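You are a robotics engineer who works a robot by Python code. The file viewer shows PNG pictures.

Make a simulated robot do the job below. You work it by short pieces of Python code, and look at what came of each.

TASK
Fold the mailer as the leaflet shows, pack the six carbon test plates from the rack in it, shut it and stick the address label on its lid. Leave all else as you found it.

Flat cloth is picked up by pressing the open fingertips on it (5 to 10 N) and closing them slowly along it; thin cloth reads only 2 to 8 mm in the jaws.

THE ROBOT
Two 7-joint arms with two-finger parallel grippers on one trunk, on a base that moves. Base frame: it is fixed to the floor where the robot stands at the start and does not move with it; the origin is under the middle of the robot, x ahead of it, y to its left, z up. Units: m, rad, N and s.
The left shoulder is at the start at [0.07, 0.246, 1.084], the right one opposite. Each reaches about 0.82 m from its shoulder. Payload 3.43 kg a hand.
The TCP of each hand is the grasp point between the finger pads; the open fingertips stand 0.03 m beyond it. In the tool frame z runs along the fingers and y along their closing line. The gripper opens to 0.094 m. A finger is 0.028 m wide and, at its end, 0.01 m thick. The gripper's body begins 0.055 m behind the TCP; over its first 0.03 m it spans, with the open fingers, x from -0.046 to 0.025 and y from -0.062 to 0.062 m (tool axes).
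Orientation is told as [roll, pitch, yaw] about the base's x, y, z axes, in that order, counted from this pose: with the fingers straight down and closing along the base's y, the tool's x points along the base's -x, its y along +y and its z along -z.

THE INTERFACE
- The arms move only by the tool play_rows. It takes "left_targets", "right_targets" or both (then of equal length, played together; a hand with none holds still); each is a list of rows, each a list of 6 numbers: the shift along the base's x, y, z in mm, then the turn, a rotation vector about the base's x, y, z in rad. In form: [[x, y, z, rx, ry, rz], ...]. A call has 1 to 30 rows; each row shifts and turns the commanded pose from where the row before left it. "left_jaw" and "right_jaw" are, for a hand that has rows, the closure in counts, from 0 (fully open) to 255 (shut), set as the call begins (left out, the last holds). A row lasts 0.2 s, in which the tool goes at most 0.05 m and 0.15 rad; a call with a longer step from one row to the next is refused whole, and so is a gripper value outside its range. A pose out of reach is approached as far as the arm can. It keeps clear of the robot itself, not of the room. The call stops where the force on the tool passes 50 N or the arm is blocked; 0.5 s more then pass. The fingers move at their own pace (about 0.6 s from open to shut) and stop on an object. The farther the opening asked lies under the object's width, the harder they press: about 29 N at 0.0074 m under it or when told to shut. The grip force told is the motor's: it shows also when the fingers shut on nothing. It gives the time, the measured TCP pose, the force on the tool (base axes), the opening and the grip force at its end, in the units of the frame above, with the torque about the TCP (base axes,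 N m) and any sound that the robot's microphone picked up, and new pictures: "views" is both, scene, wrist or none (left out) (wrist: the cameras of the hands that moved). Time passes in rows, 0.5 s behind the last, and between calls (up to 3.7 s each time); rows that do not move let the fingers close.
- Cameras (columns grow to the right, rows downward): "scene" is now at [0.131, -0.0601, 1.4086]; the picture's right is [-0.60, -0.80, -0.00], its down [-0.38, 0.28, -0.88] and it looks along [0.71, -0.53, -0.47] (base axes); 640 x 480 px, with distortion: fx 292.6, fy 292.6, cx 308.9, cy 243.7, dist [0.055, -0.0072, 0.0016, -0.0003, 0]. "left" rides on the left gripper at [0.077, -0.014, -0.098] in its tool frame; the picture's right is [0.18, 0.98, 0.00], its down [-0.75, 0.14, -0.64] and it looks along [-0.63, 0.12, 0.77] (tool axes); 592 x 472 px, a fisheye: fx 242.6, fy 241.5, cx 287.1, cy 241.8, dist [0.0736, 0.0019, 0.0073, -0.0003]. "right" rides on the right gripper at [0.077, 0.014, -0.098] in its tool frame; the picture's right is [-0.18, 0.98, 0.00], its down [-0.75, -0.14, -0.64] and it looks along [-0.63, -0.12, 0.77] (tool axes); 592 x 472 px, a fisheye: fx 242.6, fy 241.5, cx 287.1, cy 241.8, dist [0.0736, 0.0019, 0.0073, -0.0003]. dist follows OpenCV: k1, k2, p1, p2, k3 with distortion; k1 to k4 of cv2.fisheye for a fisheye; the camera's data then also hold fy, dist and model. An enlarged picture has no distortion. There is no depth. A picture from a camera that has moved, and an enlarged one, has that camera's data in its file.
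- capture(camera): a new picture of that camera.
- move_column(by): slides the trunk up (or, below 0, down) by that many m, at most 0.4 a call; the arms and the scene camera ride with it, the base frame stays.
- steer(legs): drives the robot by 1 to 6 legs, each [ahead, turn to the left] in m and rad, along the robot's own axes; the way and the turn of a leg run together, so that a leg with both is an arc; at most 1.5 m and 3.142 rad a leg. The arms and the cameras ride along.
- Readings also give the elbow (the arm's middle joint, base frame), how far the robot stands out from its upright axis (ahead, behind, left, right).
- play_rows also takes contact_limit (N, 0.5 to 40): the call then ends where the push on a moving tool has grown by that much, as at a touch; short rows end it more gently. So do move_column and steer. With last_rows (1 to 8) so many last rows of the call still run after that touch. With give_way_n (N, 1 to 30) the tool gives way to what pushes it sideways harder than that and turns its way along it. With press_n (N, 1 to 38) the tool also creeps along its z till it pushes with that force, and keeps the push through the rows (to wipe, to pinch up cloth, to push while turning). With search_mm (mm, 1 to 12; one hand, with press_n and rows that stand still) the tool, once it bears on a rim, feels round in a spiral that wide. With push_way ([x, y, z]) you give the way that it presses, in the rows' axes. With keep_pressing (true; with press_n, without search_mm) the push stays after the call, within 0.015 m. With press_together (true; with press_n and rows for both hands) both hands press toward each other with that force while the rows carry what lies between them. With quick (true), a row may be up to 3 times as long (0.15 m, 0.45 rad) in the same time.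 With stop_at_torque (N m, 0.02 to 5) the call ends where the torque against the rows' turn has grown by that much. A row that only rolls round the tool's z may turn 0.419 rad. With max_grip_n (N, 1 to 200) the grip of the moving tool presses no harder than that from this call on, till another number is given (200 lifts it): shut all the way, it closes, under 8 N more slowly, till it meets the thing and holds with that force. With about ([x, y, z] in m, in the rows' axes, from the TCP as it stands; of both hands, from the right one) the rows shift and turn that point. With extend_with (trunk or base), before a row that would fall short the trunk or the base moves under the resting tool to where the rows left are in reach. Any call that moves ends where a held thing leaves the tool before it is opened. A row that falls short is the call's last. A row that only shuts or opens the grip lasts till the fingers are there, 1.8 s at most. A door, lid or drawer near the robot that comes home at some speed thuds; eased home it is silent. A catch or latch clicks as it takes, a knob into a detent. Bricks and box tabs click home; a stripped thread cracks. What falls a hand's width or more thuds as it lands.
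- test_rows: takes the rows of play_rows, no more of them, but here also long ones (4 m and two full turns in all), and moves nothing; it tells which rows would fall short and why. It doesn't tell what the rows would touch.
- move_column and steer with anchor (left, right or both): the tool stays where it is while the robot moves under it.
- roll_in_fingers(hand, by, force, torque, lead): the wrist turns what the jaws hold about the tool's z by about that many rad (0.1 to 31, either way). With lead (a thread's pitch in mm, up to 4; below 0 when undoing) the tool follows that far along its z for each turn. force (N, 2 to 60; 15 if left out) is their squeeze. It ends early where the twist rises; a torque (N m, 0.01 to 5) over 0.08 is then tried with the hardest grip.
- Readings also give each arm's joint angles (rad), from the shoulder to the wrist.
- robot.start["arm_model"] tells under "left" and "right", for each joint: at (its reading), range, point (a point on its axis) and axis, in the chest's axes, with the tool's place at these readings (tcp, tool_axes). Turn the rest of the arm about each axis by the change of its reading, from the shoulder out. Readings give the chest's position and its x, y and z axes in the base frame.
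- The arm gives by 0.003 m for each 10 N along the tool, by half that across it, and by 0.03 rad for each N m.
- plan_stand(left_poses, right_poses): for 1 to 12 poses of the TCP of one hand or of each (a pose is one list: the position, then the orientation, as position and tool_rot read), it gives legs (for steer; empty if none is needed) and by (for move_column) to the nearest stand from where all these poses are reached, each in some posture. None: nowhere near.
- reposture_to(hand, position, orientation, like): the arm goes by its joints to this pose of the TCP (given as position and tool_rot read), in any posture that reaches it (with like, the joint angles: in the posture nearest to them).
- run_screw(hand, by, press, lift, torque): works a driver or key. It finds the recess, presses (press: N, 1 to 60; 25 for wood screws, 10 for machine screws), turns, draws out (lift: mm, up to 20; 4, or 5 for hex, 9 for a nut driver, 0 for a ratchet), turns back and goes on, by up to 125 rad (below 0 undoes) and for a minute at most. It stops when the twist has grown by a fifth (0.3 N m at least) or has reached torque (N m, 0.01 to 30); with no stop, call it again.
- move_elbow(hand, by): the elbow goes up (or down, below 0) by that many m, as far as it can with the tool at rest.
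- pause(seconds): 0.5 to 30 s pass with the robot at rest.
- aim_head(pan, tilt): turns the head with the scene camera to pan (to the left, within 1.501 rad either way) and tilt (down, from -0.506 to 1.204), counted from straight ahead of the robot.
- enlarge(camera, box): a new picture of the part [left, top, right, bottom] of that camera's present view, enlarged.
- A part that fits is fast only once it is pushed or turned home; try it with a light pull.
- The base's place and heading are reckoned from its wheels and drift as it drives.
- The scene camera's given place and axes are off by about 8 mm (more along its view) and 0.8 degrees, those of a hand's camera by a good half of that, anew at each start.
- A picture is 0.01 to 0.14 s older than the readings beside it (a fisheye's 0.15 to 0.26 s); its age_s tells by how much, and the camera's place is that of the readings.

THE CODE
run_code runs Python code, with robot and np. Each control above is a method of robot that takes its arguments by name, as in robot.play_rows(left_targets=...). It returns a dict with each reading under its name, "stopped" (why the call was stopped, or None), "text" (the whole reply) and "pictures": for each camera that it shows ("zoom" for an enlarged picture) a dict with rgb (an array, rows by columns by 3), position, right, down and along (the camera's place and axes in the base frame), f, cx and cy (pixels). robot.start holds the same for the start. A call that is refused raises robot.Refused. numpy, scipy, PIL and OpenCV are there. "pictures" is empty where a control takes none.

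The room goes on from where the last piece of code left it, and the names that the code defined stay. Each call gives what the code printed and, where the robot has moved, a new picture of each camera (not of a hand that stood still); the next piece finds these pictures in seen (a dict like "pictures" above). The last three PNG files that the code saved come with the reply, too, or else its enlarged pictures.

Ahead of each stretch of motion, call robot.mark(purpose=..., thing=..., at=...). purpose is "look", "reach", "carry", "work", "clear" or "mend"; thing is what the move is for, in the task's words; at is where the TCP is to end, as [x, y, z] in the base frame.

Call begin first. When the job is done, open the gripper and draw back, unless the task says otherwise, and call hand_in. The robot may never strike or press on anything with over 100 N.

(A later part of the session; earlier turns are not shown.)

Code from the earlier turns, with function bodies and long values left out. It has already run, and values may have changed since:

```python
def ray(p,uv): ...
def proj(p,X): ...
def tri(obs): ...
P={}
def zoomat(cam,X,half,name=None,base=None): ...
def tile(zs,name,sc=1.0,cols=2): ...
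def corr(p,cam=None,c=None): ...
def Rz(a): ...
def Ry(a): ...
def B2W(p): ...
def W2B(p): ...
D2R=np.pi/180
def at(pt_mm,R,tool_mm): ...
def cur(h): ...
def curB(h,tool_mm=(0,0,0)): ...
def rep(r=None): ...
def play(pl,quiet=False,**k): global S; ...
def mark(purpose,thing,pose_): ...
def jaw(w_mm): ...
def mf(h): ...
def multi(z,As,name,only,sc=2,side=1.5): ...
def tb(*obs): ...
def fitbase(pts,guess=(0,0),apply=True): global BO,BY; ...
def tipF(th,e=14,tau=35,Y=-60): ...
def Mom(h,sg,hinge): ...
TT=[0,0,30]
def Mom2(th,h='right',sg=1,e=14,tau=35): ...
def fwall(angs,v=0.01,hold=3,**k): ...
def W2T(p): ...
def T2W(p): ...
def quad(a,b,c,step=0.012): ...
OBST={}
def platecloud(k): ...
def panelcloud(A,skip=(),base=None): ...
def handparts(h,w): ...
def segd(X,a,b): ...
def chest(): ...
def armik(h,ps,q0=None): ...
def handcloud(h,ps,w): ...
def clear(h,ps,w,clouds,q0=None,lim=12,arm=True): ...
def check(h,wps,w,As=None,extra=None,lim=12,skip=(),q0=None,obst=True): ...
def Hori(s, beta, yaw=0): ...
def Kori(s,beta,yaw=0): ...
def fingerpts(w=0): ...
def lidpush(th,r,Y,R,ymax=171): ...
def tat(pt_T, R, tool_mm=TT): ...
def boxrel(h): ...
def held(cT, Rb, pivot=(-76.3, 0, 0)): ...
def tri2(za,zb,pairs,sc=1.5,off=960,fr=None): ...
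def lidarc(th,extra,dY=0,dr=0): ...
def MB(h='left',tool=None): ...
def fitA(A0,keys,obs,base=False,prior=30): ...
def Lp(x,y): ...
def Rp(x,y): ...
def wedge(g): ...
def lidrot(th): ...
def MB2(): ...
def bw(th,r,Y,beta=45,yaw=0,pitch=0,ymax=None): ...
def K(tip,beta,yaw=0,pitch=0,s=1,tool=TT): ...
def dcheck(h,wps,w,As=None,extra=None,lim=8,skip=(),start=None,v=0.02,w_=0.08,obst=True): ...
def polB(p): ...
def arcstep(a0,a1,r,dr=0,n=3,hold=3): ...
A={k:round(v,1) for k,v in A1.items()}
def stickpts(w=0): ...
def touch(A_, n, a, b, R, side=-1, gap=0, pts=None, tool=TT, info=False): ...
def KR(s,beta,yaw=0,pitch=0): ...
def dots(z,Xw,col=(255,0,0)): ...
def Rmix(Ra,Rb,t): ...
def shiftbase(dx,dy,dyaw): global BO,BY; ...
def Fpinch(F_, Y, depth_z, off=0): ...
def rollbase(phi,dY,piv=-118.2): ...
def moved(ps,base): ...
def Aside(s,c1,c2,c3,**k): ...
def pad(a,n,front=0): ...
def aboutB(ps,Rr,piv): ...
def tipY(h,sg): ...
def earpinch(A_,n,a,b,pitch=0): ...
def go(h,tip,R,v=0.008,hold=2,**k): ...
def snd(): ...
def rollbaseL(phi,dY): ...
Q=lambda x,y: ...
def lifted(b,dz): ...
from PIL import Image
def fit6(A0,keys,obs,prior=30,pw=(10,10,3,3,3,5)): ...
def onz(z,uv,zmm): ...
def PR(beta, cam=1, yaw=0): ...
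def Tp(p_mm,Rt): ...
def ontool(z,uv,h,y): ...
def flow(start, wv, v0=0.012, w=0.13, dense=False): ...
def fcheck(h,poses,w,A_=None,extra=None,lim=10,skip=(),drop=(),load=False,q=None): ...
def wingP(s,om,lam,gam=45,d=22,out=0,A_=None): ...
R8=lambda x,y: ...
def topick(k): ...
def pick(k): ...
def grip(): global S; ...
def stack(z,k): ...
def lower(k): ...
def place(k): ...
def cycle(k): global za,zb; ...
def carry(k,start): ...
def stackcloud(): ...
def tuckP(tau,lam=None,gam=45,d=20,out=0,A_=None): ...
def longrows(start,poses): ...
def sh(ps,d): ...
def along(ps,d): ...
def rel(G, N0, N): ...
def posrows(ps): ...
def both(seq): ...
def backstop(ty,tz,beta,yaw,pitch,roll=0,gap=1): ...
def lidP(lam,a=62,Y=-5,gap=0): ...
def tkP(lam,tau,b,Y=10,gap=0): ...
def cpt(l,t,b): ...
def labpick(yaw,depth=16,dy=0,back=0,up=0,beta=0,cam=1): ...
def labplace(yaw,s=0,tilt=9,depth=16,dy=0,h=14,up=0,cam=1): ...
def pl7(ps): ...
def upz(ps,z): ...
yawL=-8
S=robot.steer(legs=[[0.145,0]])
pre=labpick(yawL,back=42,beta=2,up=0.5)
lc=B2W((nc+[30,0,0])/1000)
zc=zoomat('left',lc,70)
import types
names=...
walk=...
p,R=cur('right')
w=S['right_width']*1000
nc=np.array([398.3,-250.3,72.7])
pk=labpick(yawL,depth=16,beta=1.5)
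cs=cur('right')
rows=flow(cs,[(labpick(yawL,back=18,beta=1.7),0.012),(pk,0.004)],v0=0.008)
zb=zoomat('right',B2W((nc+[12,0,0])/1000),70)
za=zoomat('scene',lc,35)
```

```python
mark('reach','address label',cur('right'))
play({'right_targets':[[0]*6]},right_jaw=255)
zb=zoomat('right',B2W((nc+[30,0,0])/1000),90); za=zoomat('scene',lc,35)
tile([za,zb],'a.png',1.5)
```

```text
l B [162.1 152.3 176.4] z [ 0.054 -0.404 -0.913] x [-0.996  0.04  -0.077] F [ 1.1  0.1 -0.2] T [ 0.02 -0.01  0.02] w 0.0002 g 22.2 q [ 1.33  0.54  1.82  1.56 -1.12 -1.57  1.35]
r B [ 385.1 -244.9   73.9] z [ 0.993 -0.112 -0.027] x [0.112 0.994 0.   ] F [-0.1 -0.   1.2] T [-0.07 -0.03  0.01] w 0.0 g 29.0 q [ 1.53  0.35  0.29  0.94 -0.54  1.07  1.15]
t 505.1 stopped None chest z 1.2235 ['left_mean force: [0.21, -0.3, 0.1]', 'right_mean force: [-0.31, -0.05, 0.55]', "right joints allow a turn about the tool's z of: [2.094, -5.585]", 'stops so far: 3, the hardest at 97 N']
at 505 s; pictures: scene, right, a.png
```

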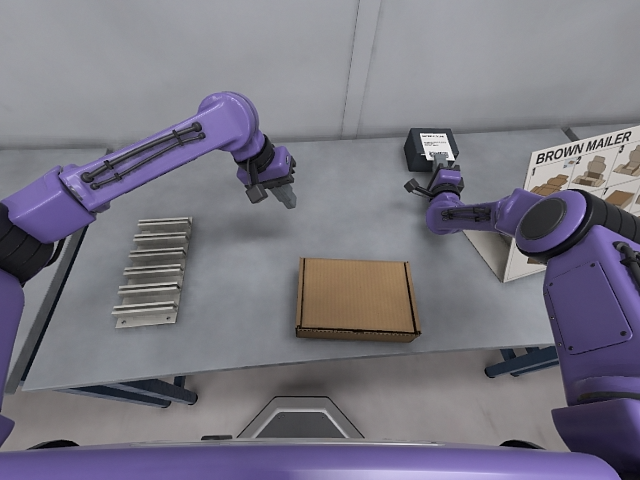

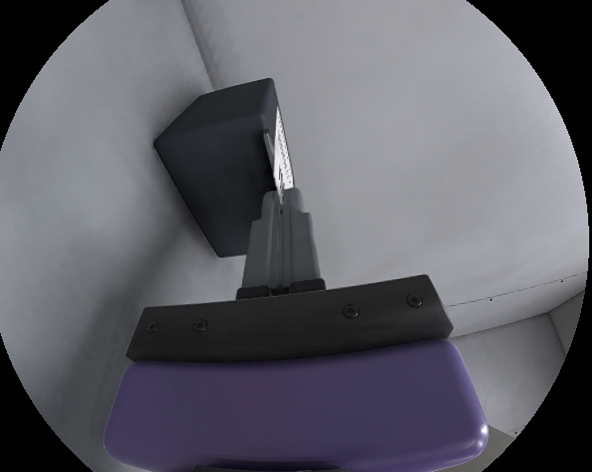

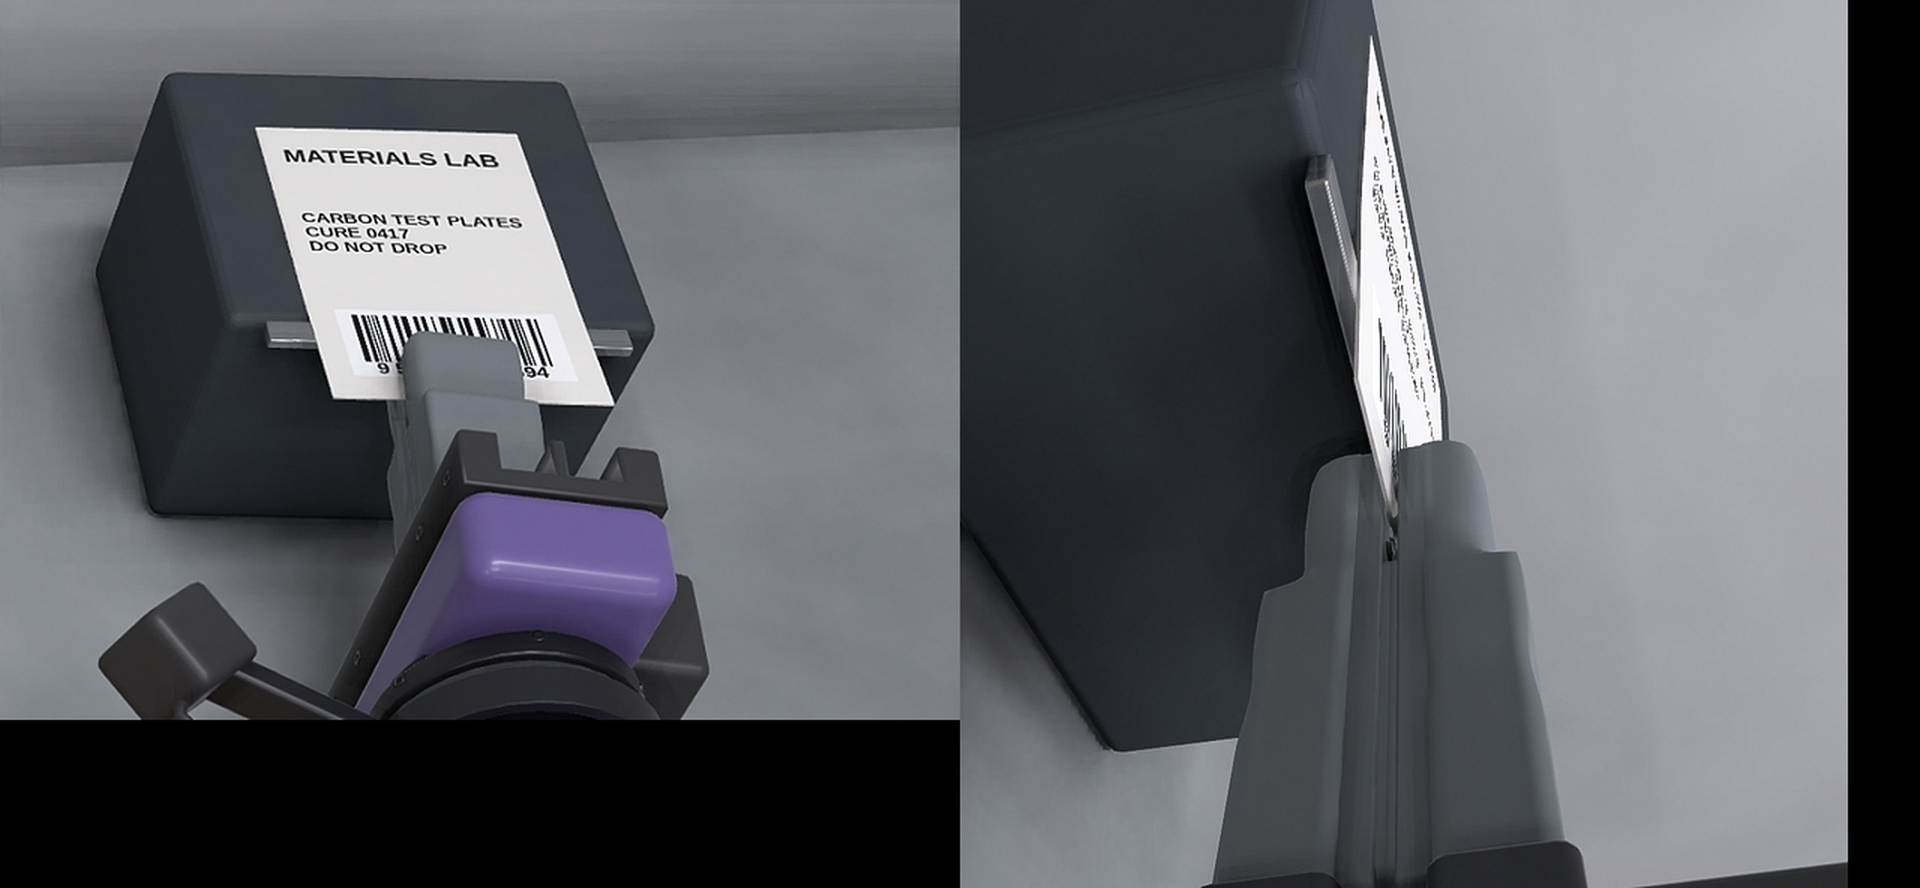

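```python
cs=cur('right'); pg,Rg=curB('right',TT); 
up1=at(pg+[-6,0,28],Rg,TT)
mark('work','address label',up1)
rows=flow(cs,[(up1,0.005)],v0=0.003)
play({'right_targets':rows},contact_limit=8)
zb=zoomat('right',B2W((nc+[40,0,15])/1000),100); za=zoomat('scene',lc,40)
tile([za,zb],'a.png',1.5)
zc=zoomat('left',lc,70); Image.fromarray(zc['rgb']).resize((1184,1184),Image.LANCZOS).save('b.png')
```

```text
l B [162.1 152.3 176.4] z [ 0.054 -0.404 -0.913] x [-0.996  0.04  -0.077] F [ 0.8  0.3 -0.2] T [0.01 0.02 0.03] w 0.0002 g 22.7 q [ 1.33  0.54  1.82  1.56 -1.12 -1.57  1.35]
r B [ 378.1 -247.2  102.1] z [ 0.993 -0.112 -0.029] x [0.112 0.994 0.002] F [-0.1  0.   0.5] T [ 0.01  0.   -0.01] w 0.0 g 28.6 q [ 1.65  0.38  0.27  1.09 -0.55  1.1   1.11]
t 507.2 stopped None chest z 1.2235 ["right joints allow a turn about the tool's z of: [2.269, -5.061]", 'stops so far: 3, the hardest at 97 N']
at 507 s; pictures: scene, right, a.png, b.png
```

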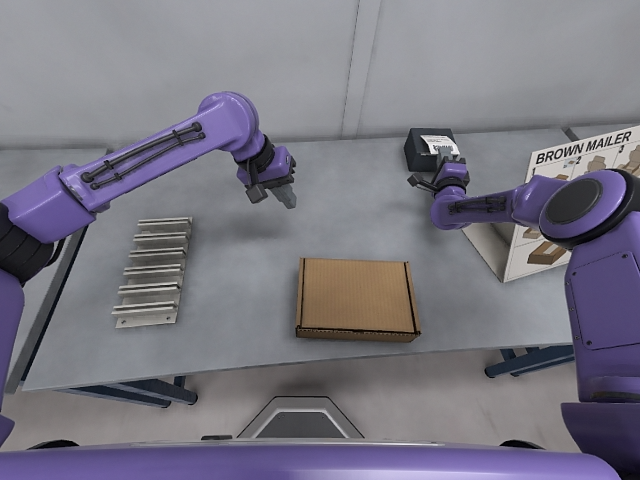

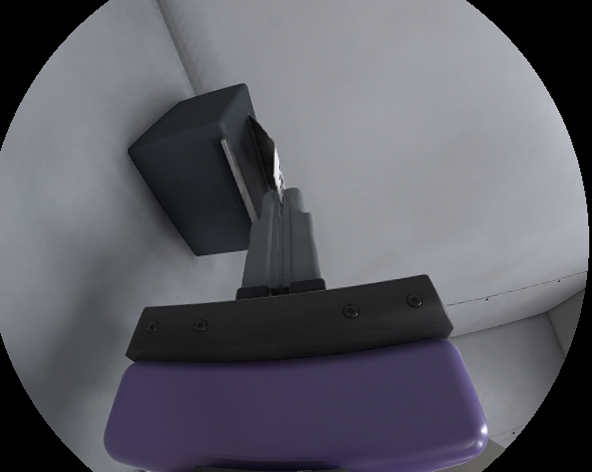

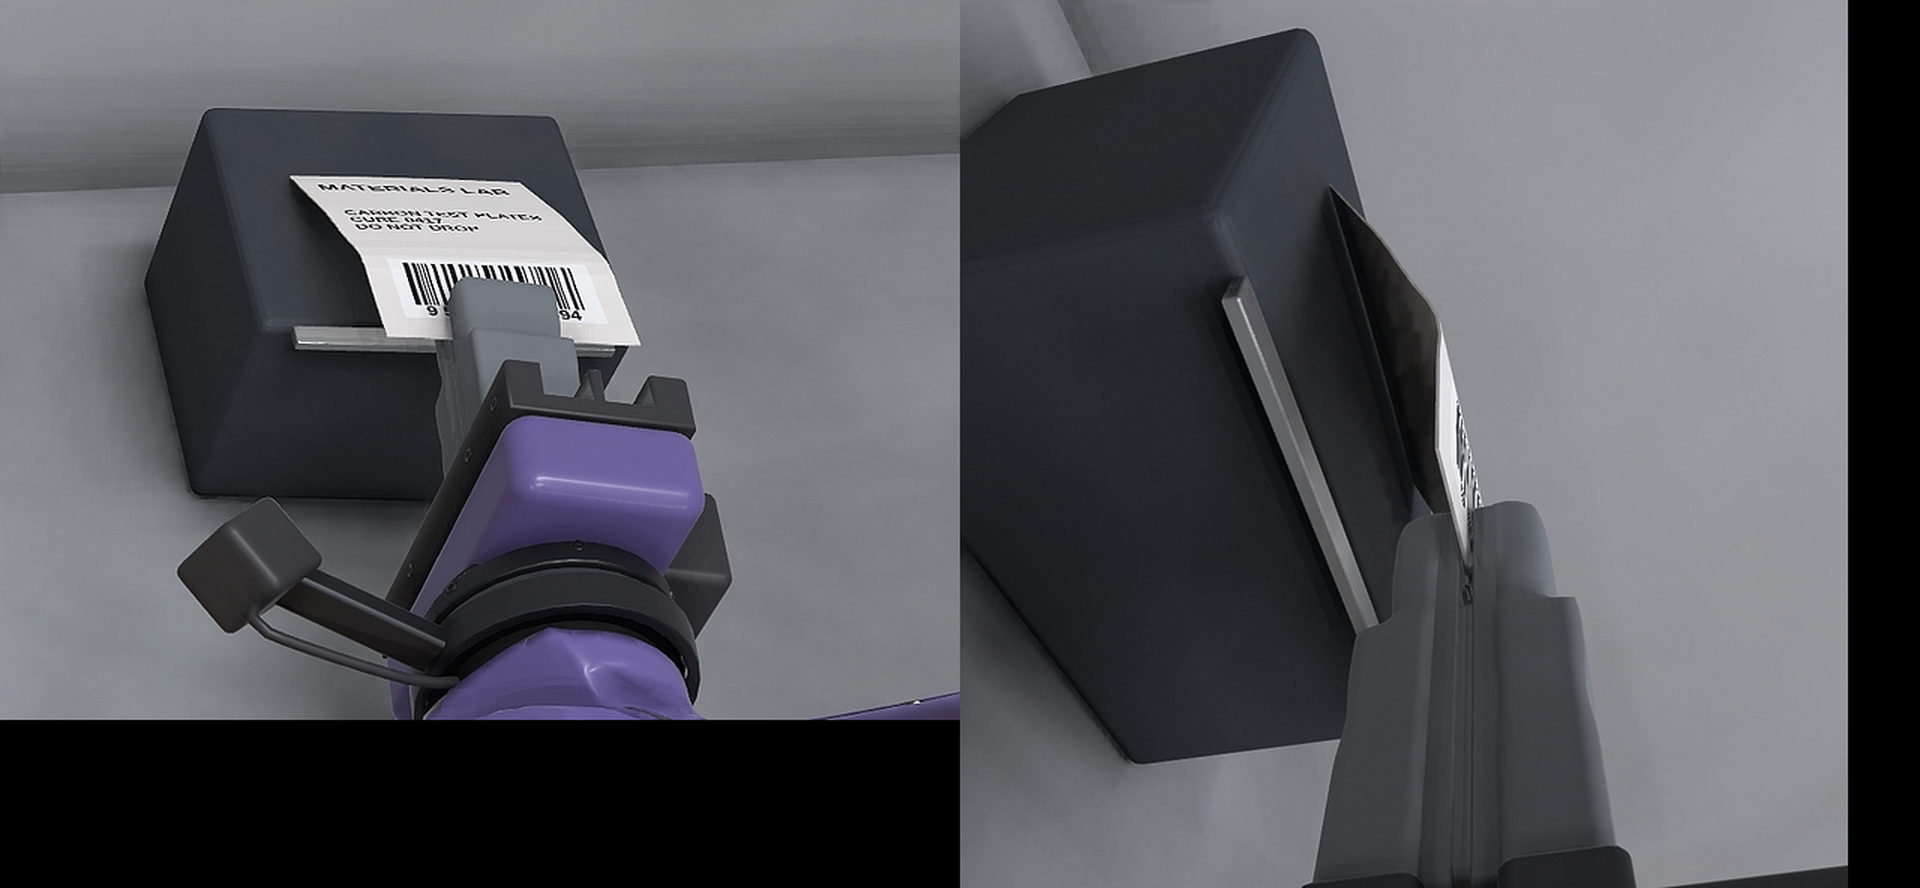

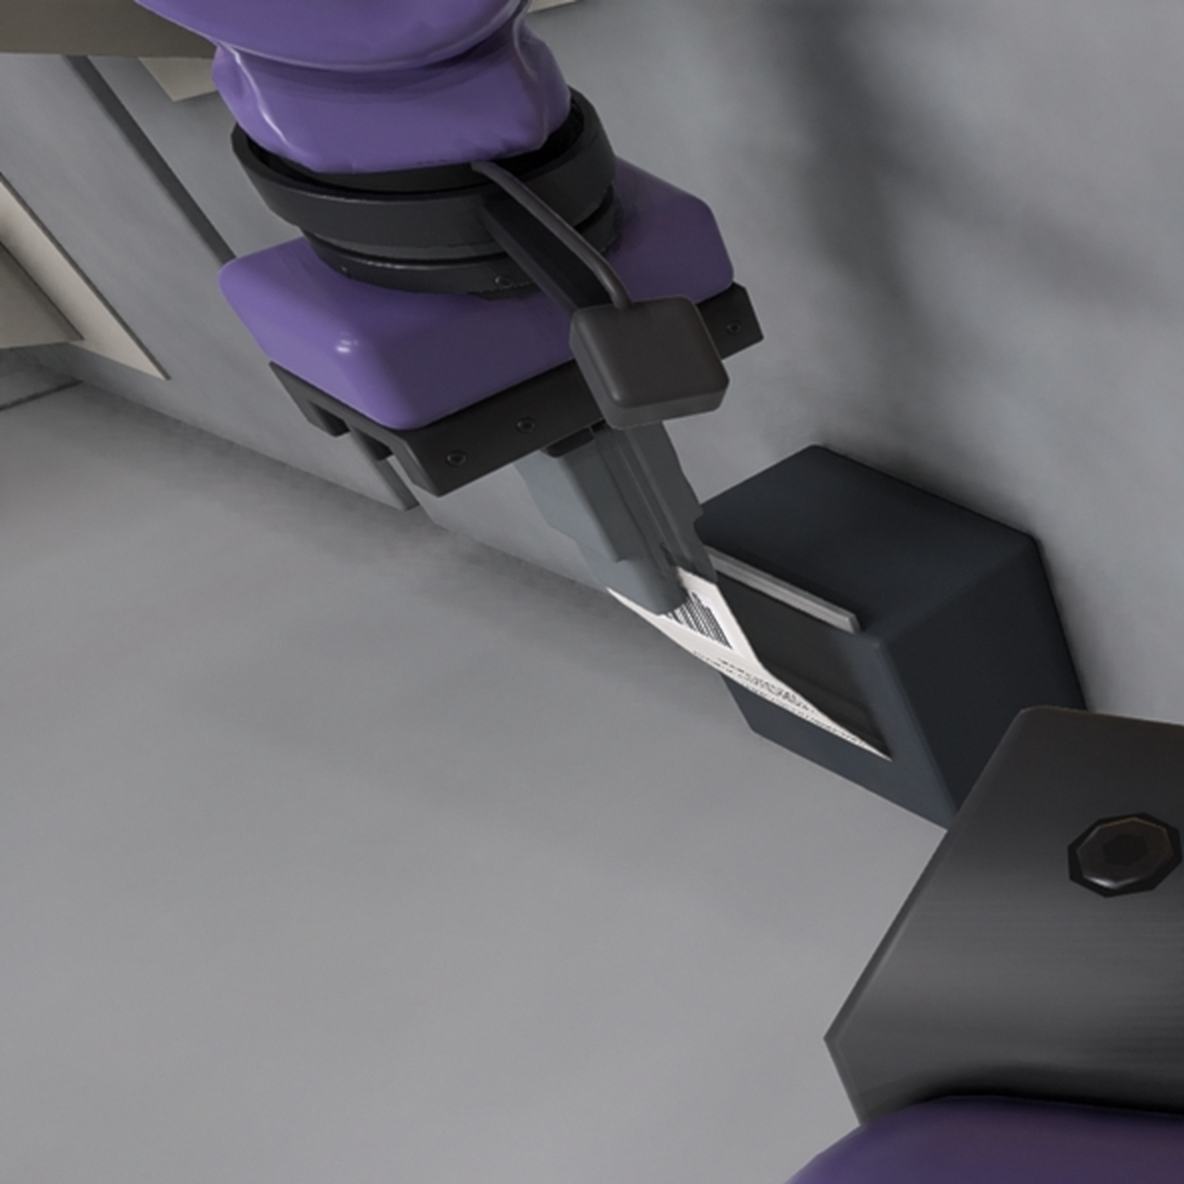

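```python
Xl=tri2(za,zb,[((387,337),(1437,455)),((356,251),(1438,320)),((290,177),(1332,189))])
p,R=cur('right'); print(np.round((Xl-p)@R*1000,1))
# label edge in the tool's plane y=0
for uv in [(387,337),(640,346),(356,251),(603,256)]:
    zcx=corr(za); dd=ray(zcx,np.array(Lp(*uv)))[0]; t=((p-zcx['position'])@R[:,1])/(dd@R[:,1]); print(np.round((zcx['position']+t*dd-p)@R*1000,1))
cs=cur('right'); pg,Rg=curB('right',TT)
Rc_=Ry(2*D2R)@PR(0,1,yawL)
wv=[(at(pg+[-10,3,32],Rg,TT),0.025),(at([330,-205,160],Rg,TT),0.04),(at([180,-85,160],Rc_,TT),0.04),(at([70,-20,150],Rc_,TT),0.012)]
fcheck('right',flow(cs,wv,dense=True),0,A,extra={'lh':handcloud('left',cur('left'),0)},lim=45,drop=('label',))
rows=flow(cs,wv,v0=0.008); print(len(rows),robot.test_rows(right_targets=rows[:30])['text'])
print([k for k in P])
```

```text
[ 392.9 -213.2   99.9] err 0.2
[ 432.5 -212.5   98.6] err 0.8
[ 499.2 -210.9   74.1] err 0.2
[[ 35.4  -2.   11. ]
 [ 40.5  -2.2  50.2]
 [ 49.6 -24.7 117.1]]
[36.1  0.   8.2]
[-38.5  -0.   17.4]
[42.3 -0.  47.3]
[-32.8   0.   58.5]
right 36 pts noik 0 q_end [ 2.03 -0.24  0.47  2.33 -0.39  2.54  0.46] tip-/disp:29@0 body/F:31@35 body/lid:33@35 wrist/F:34@32 tip+/disp:37@0 body/B:38@27 body/tuck:38@35 wrist/or:39@17 wrist/sr:39@17 wrist/ir:39@17 fing-/disp:40@0 wrist/B:40@16 wrist/lid:40@17 wrist/wr:40@17
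15 every row is in reach
['s_scene', 's_right', 's_left', 'zl0', 'h1', 'z_rack', 'z_blank', 'z_label', 'za', 'zb', 'zc', 'h2', 'r2', 'l2', 'zb2', 'zlf', 'zl2', 'lfa', 'lfb', 'lfc', 'h3', 'zb3', 'h4', 'r4', 'l4', 's4z', 'r4z', 'l4z', 'tip_left-1', 'tip_left1', 'tip_right-1', 'tip_right1', 'stip_left', 'stip_right', 'l4rack', 's4rack', 's4lab', 'l4lab', 'l5z', 'r5z', 'l5z2', 's6lab', 's7rack', 'lab_l', 'lab_s']
at 507 s; pictures: scene
```

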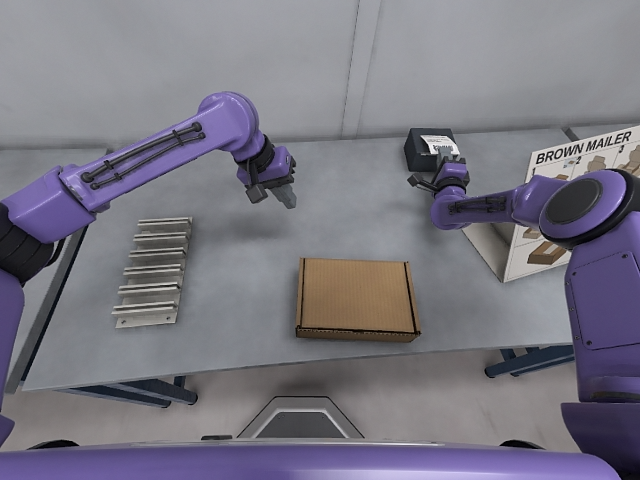

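```python
mark('carry','address label',wv[-1][0])
play({'right_targets':rows})
pg,Rg=curB('right',TT); print(pg)
lc=B2W((pg+[35,0,-15])/1000)
zb=zoomat('right',lc,110); za=zoomat('scene',lc,50)
tile([za,zb],'a.png',1.5)
zc=zoomat('left',lc,110); Image.fromarray(zc['rgb']).resize((1184,1184),Image.LANCZOS).save('b.png')
```

```text
l B [162.1 152.4 176.4] z [ 0.054 -0.404 -0.913] x [-0.996  0.04  -0.077] F [-0.5  0.4  0.6] T [-0.    0.01  0.01] w 0.0002 g 22.7 q [ 1.33  0.54  1.82  1.56 -1.12 -1.57  1.35]
r B [ 41.9 -13.5 151.8] z [ 0.99  -0.137 -0.036] x [ 0.137  0.991 -0.   ] F [-0.6 -0.4 -0.1] T [-0.02  0.01  0.02] w 0.0 g 28.8 q [ 2.03 -0.24  0.47  2.33 -0.39  2.54  0.46]
t 510.8 stopped None chest z 1.2235 ["right joints allow a turn about the tool's z of: [2.967, -0.524]", 'stops so far: 3, the hardest at 97 N']
[ 71.5635 -17.6202 150.7263]
at 511 s; pictures: scene, right, a.png, b.png
```

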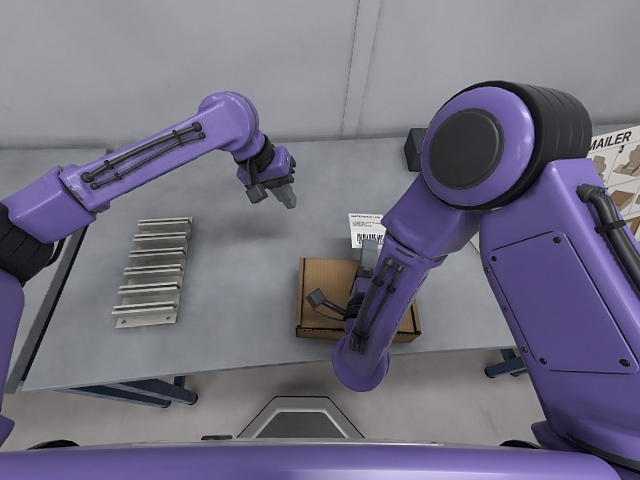

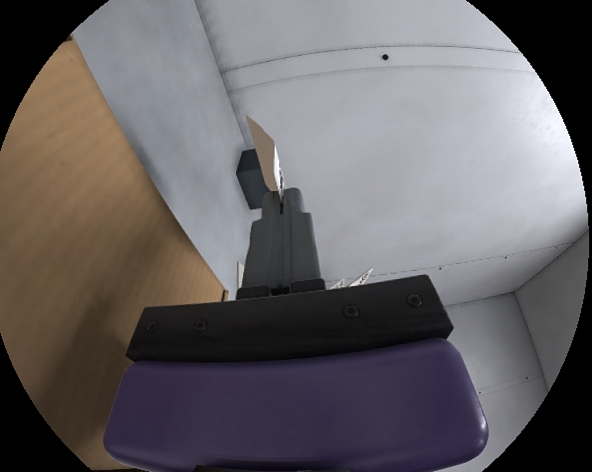

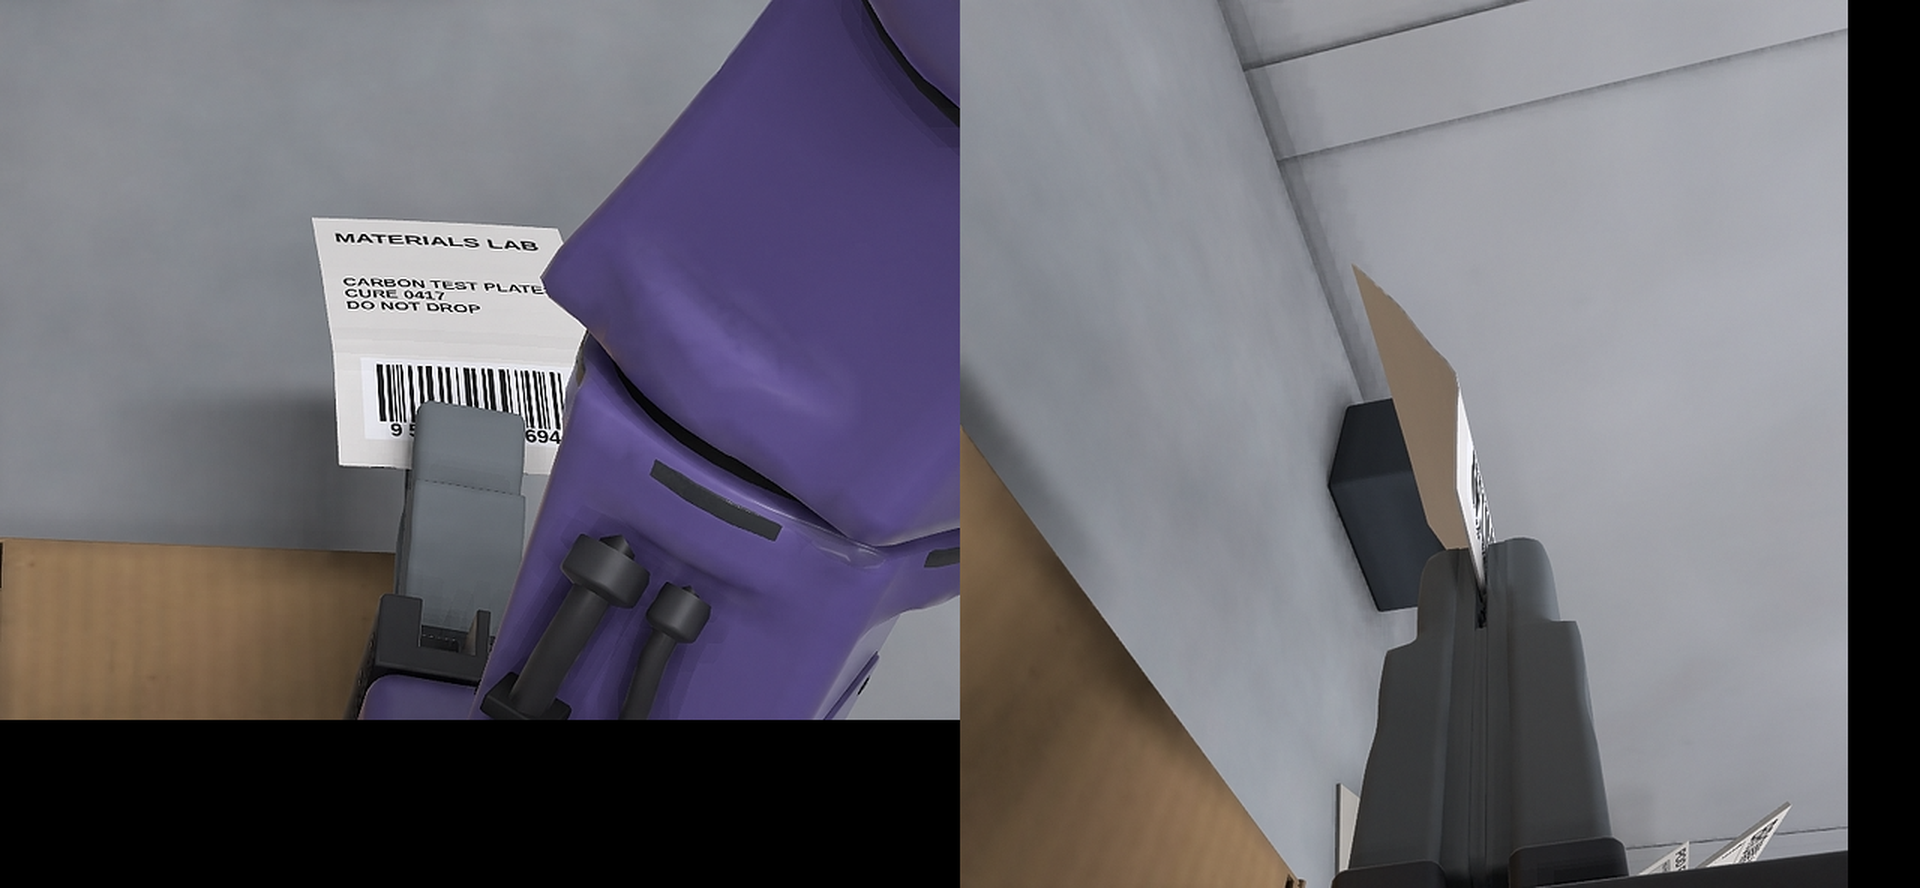

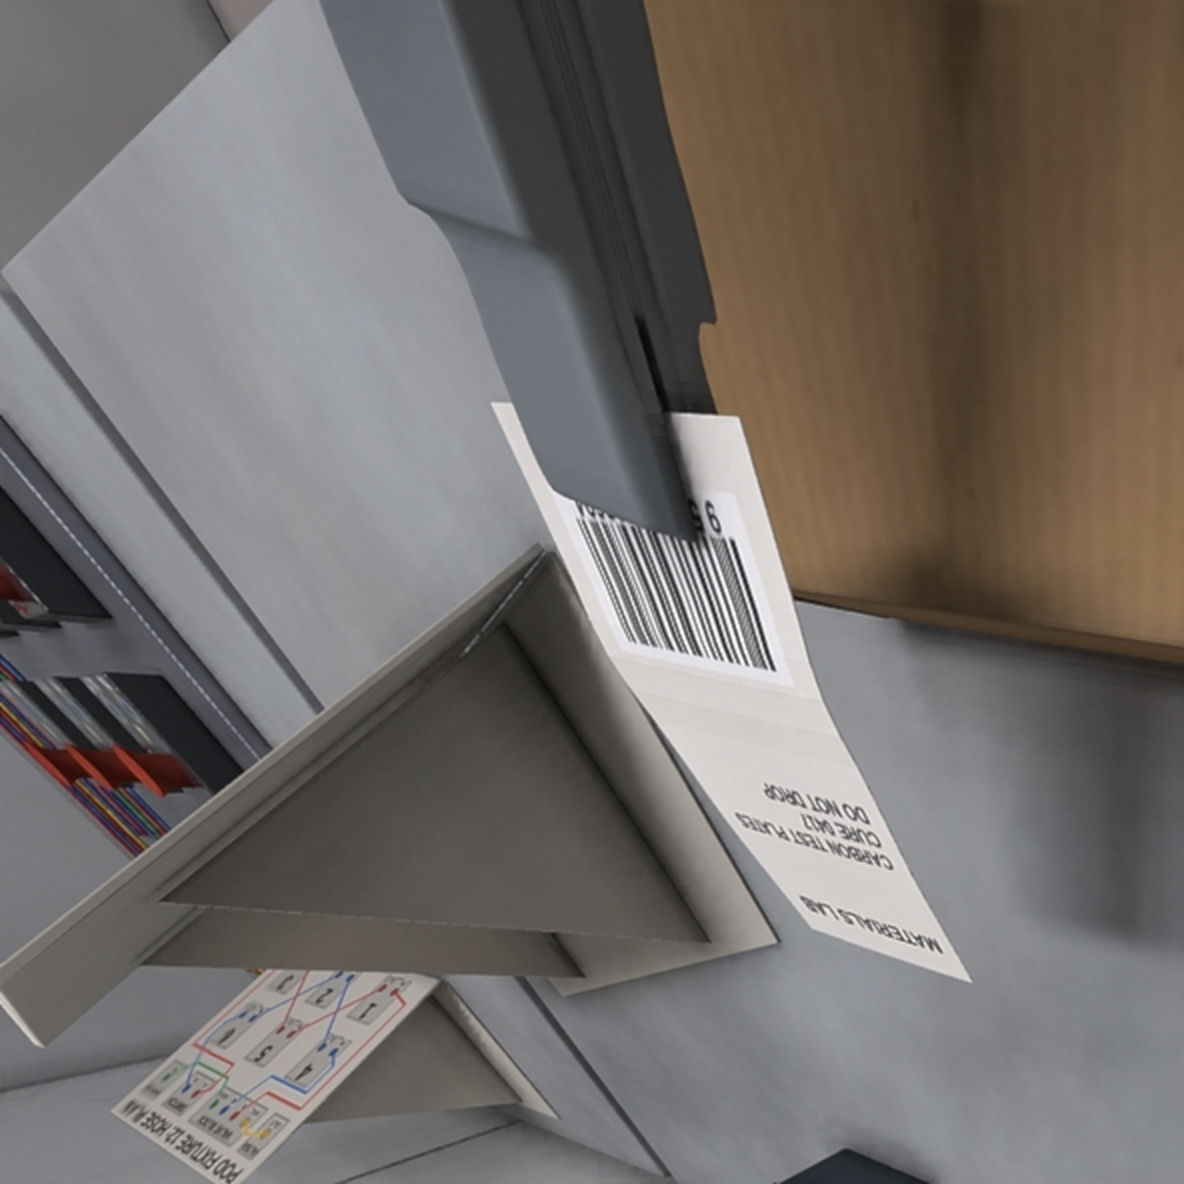

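```python
p,R=cur('right')
for a,b,c in [((340,465),(1456,490),(738,417)),((312,218),(1352,264),(972,982))]:
    X,e=tri([(corr(za),Lp(*a)),(corr(zb),Rp(*b)),(corr(zc),(c[0]/2,c[1]/2))]); print(np.round(W2B(X)*1000,1),np.round((X-p)@R*1000,1),np.round(np.array(e)*1000,1))
X,e=tri([(corr(za),Lp(558,228)),(corr(zc),(812/2,930/2))]); print(np.round(W2B(X)*1000,1),np.round((X-p)@R*1000,1),np.round(np.array(e)*1000,1))
cs=cur('right')
for d in (110,130):
    Rp_=Ry(4*D2R)@PR(0,1,-7.5)
    seq=[at([-38,-20,120],Rp_,TT),at([-41,-20,88],Rp_,TT),at([-75,-16,92],Rp_,TT),at([-85,-60,125],Rp_,TT),at([-85,-160,150],Ry(20*D2R)@Rp_,TT)]
    r=robot.test_rows(right_targets=longrows(cs,[sh(p_,d) for p_ in seq])); print(d,r['text'][:300])
    for p_ in seq[1:3]: print(np.round(armik('right',sh(p_,d))[0],2))
    Rv=Ry(-2.7*D2R)@KR(1,90)
    seq=[at([38,-20,110],Rv,TT),at([38,-20,70],Rv,TT),at([-38,-20,65],Rv,TT)]
    r=robot.test_rows(left_targets=longrows(cur('left'),[sh(p_,d) for p_ in seq])); print(d,r['text'][:300]); print(np.round(Rv,2))
```

```text
[ 57.2  17.6 150.6] [32.9 -0.8 11. ] [1.2 0.9 0.5]
[164.1  17.7 121.1] [ 47.6 -26.5 117.9] [0.9 0.6 0.4]
[165.9 -59.6 118.5] [-28.7 -28.7 130.3] [0.4 0.4]
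110 right hand would fall short: row 5 (row 5: joint 4 at its end (1 is at the shoulder); short by 0.08 m and 0.262 rad; the last pose is in reach with the trunk moved by -0.4 m; with extend_with the robot looks for a place from which the rows are in reach)
[ 1.83 -0.3   0.37  2.18 -0.42  2.53  0.5 ]
[ 1.82 -0.37  0.41  2.23 -0.47  2.71  0.41]
110 every row is in reach
[[-1.    0.    0.05]
 [ 0.    1.   -0.  ]
 [-0.05 -0.   -1.  ]]
130 right hand would fall short: row 5 (row 5: joint 4 at its end (1 is at the shoulder); short by 0.07 m and 0.244 rad; the last pose is in reach with the trunk moved by -0.35 m; with extend_with the robot looks for a place from which the rows are in reach)
[ 1.83 -0.24  0.38  2.14 -0.43  2.46  0.49]
[ 1.84 -0.34  0.4   2.2  -0.4   2.58  0.49]
130 every row is in reach
[[-1.    0.    0.05]
 [ 0.    1.   -0.  ]
 [-0.05 -0.   -1.  ]]
at 511 s; pictures: scene
```

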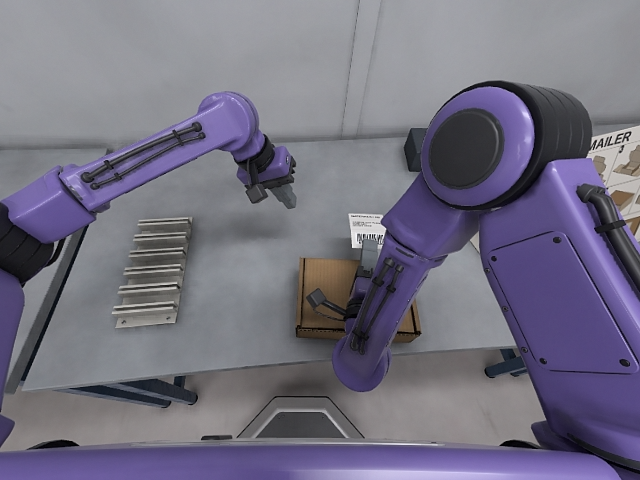

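```python
dv=Rz(-0.41)@np.array([-0.12,0,0]); mark('carry','address label',(cur('right')[0]+dv,None))
S=robot.steer(legs=[[-0.12,0]]); rep(); print(S['robot x, y, heading'])
za=zoomat('scene',B2W([0,0,0.05]),70); zb=zoomat('left',B2W([0,-0.01,0.08]),150)
tile([za,zb],'a.png',1.5)
zc=zoomat('right',B2W([0.04,0,0.09]),170); Image.fromarray(zc['rgb']).resize((1184,1184),Image.LANCZOS).save('b.png')
```

```text
l B [ 45.5 146.9 177.2] z [ 0.054 -0.404 -0.913] x [-0.996  0.04  -0.077] F [-0.2  0.4  0.3] T [ 0.04 -0.03  0.04] w 0.0002 g 23.3 q [ 1.33  0.54  1.82  1.56 -1.12 -1.57  1.35]
r B [-76.8 -18.7 152.1] z [ 0.989 -0.141 -0.034] x [0.141 0.99  0.   ] F [-0.5 -0.   0.1] T [0.01 0.02 0.06] w 0.0 g 29.2 q [ 2.03 -0.24  0.47  2.32 -0.39  2.54  0.46]
t 512.4 stopped None chest z 1.2234 ['stops so far: 3, the hardest at 97 N']
[0.236, 0.1099, -0.411]
at 512 s; pictures: scene, right, left, a.png, b.png
```

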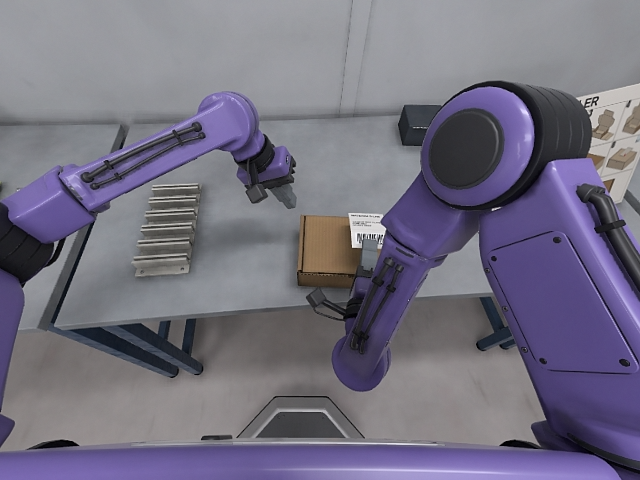

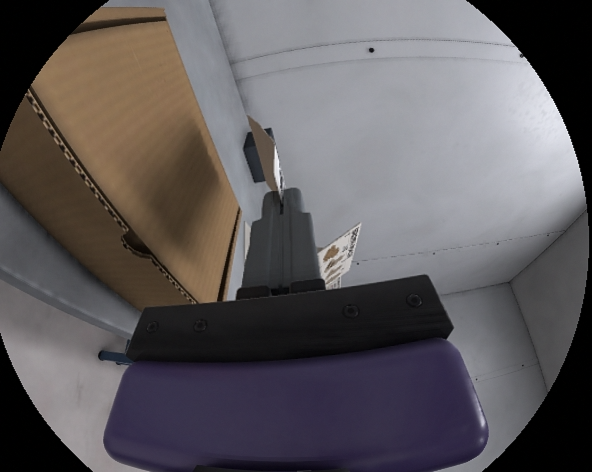

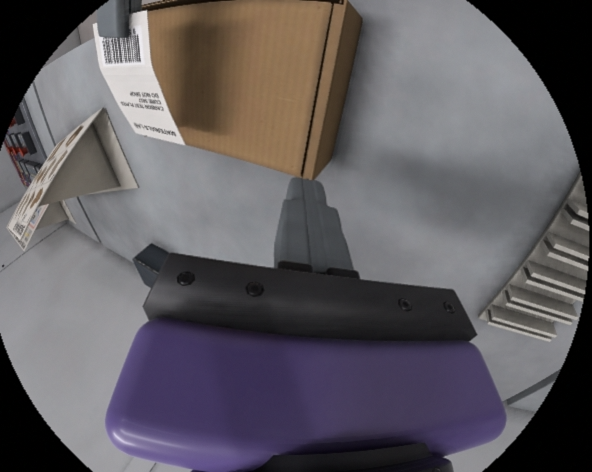

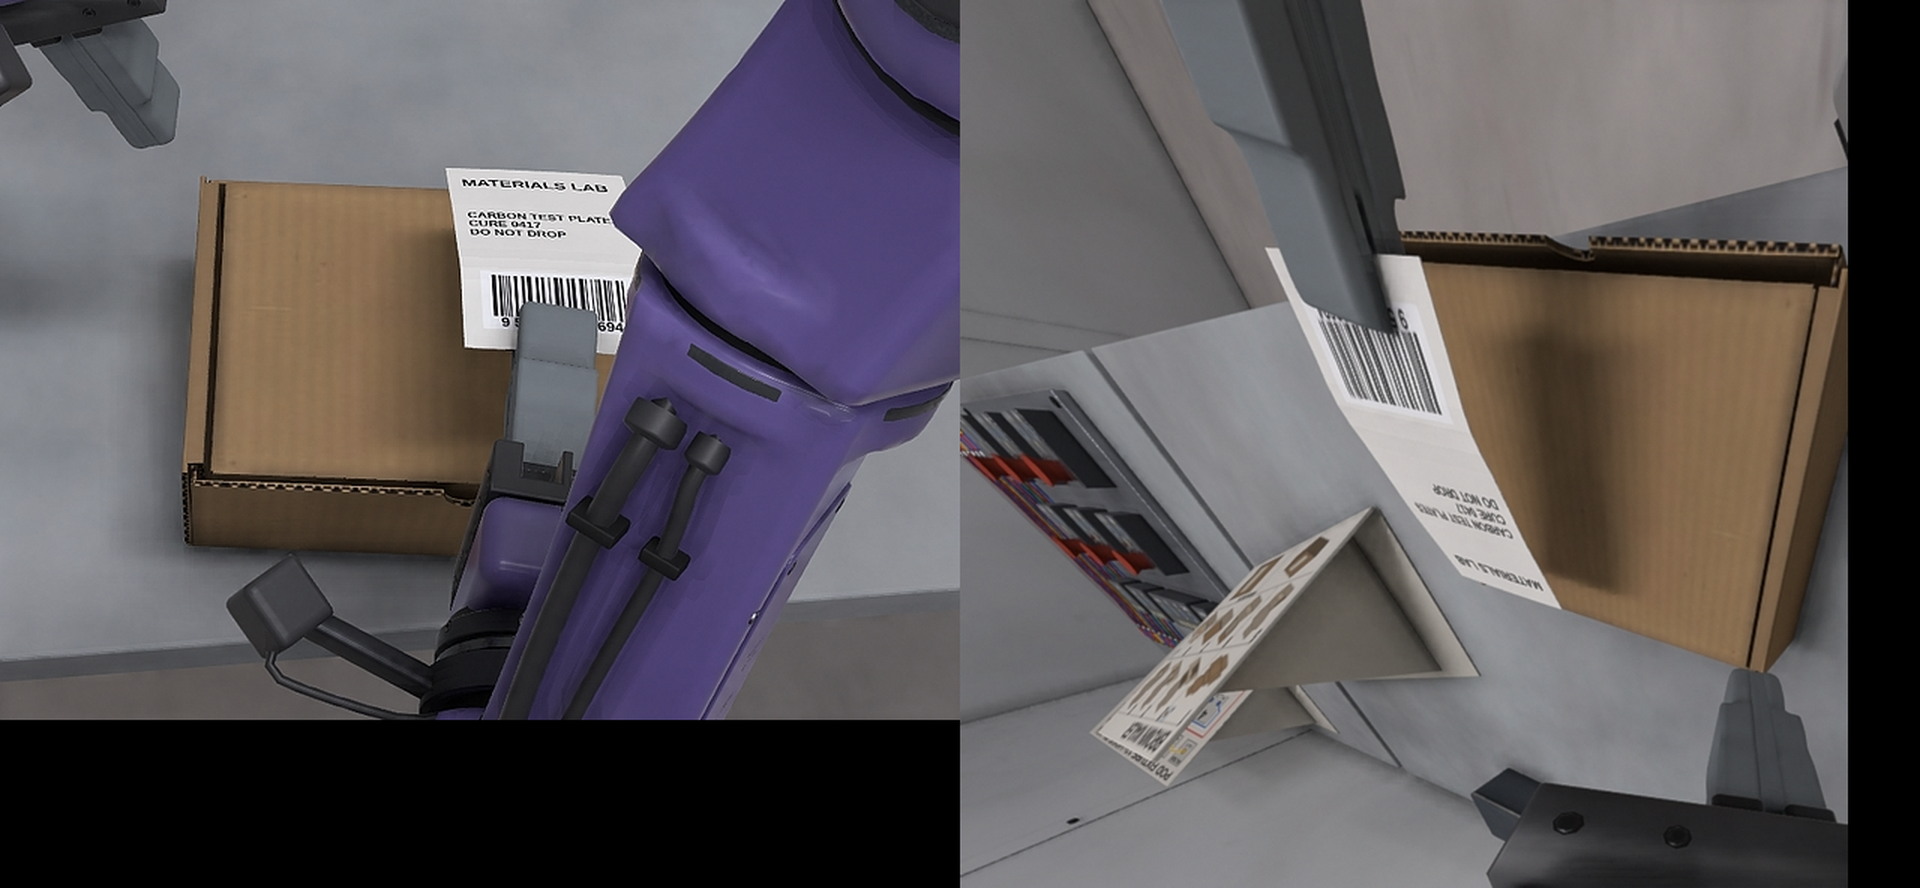

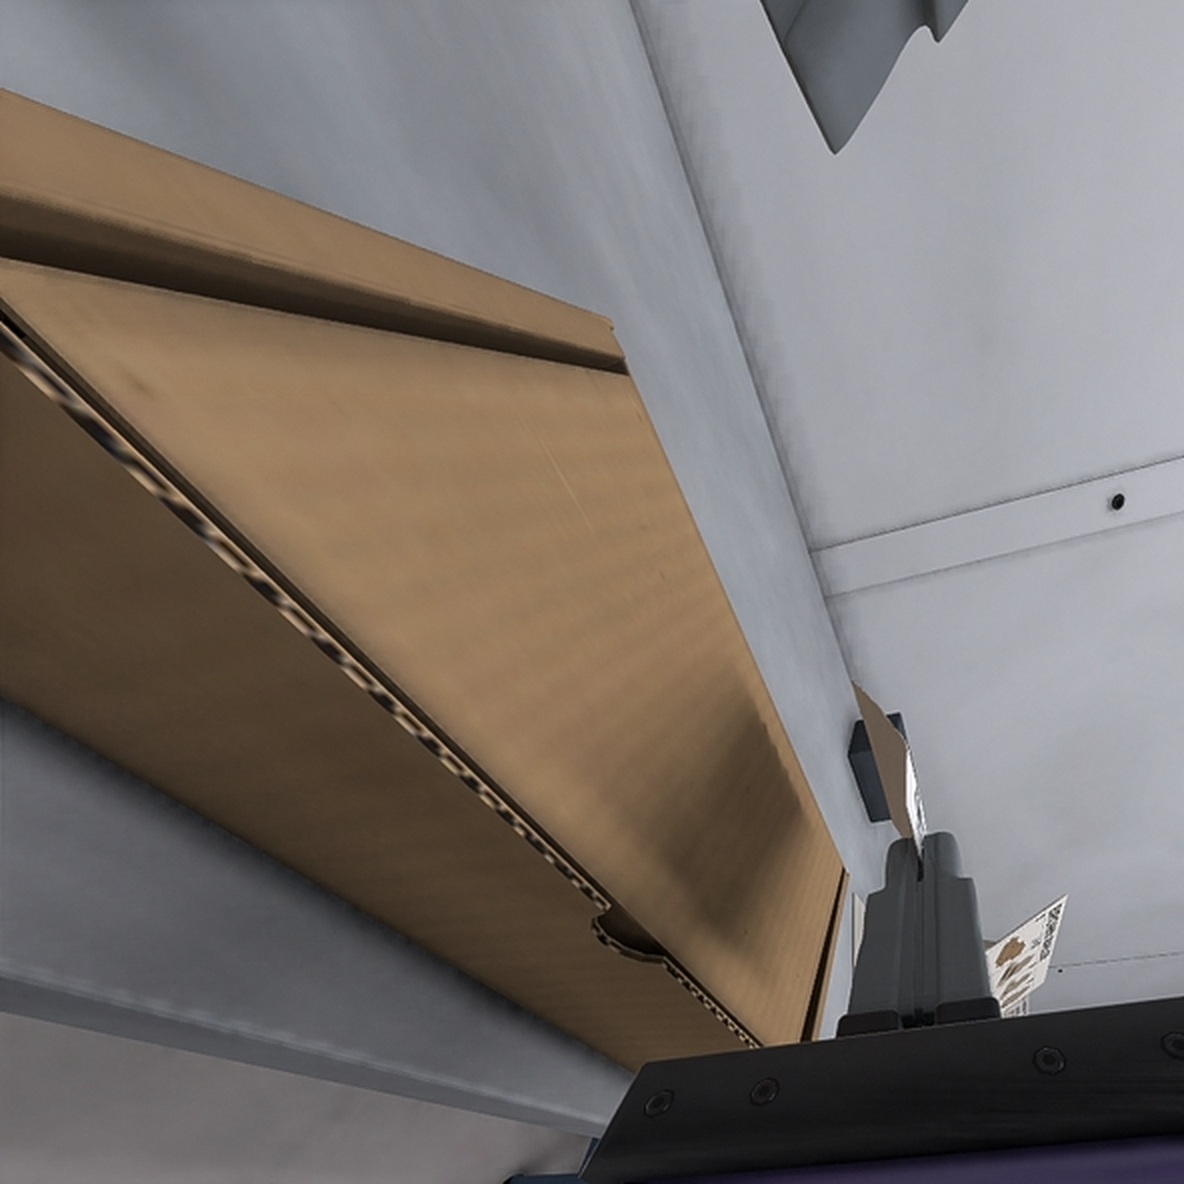

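```python
obs=[(za,Lp(185,543),'base',(-78,119.7,-1.5)),(za,Lp(182,465),'base',(-77.3,119.7,73.5)),(za,Lp(201,177),'base',(77.3,119.7,73.5)),
     (za,Lp(211,473),'lid',(150,107,-1.5)),(zb,Rp(1816,285),'lid',(150,107,-1.5)),(zb,Rp(1747,665),'lid',(-1,107,-1.5)),
     (zc,(845/2,872/2),'lid',(-1,-107,-1.5)),(zc,(630/2,377/2),'lid',(-1,107,-1.5))]
A2,x=fitA(A,['lid'],obs,base=True)
OB_B={k:np.array([W2B(p) for p in v]) for k,v in OBST.items()}
shiftbase(*x[-3:]); OBST.update({k:np.array([B2W(p) for p in v]) for k,v in OB_B.items()})
multi(zb,[A],'b.png',['lid','F','sl','sr'],sc=2,side=-1.5)
tile([P['lfa'],P['lfb'],P['lfc'],P['zlf']],'a.png',1.4)
p,R=cur('right'); LT=np.array([[34,0,10.5],[-41,0,21.5],[47.6,-27,118],[-28.7,-28,129.5]])
print(np.round([W2B(p+R@v/1000)*1000 for v in LT],1)); print(curB('right',TT))
tri2(za,zb,[((465,348),(1421,257)),((446,168),(1561,609)),((624,177),(1462,576))]);
```

```text
{'lid': 92.4, 'dx': -3.3, 'dy': -0.1, 'dyaw': -0.8} res mm [2.9 3.3 1.1 0.5 0.7 4.5 3.7 2.5]
[[-58.5  12.8 151.7]
 [-57.1 -63.  151.4]
 [ 48.9  12.8 121.1]
 [ 50.5 -64.4 119.7]]
(array([-43.5032, -23.372 , 151.0863]), array([[ 0.1273,  0.0335,  0.9913],
       [ 0.9919, -0.0043, -0.1272],
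       [ 0.    ,  0.9994, -0.0338]]))
[-57.   11.6 148.2] err 0.1
[ 51.5  12.7 120.6] err 0.2
[ 53.4 -64.7 118.6] err 0.5
at 512 s; pictures: b.png, a.png
```

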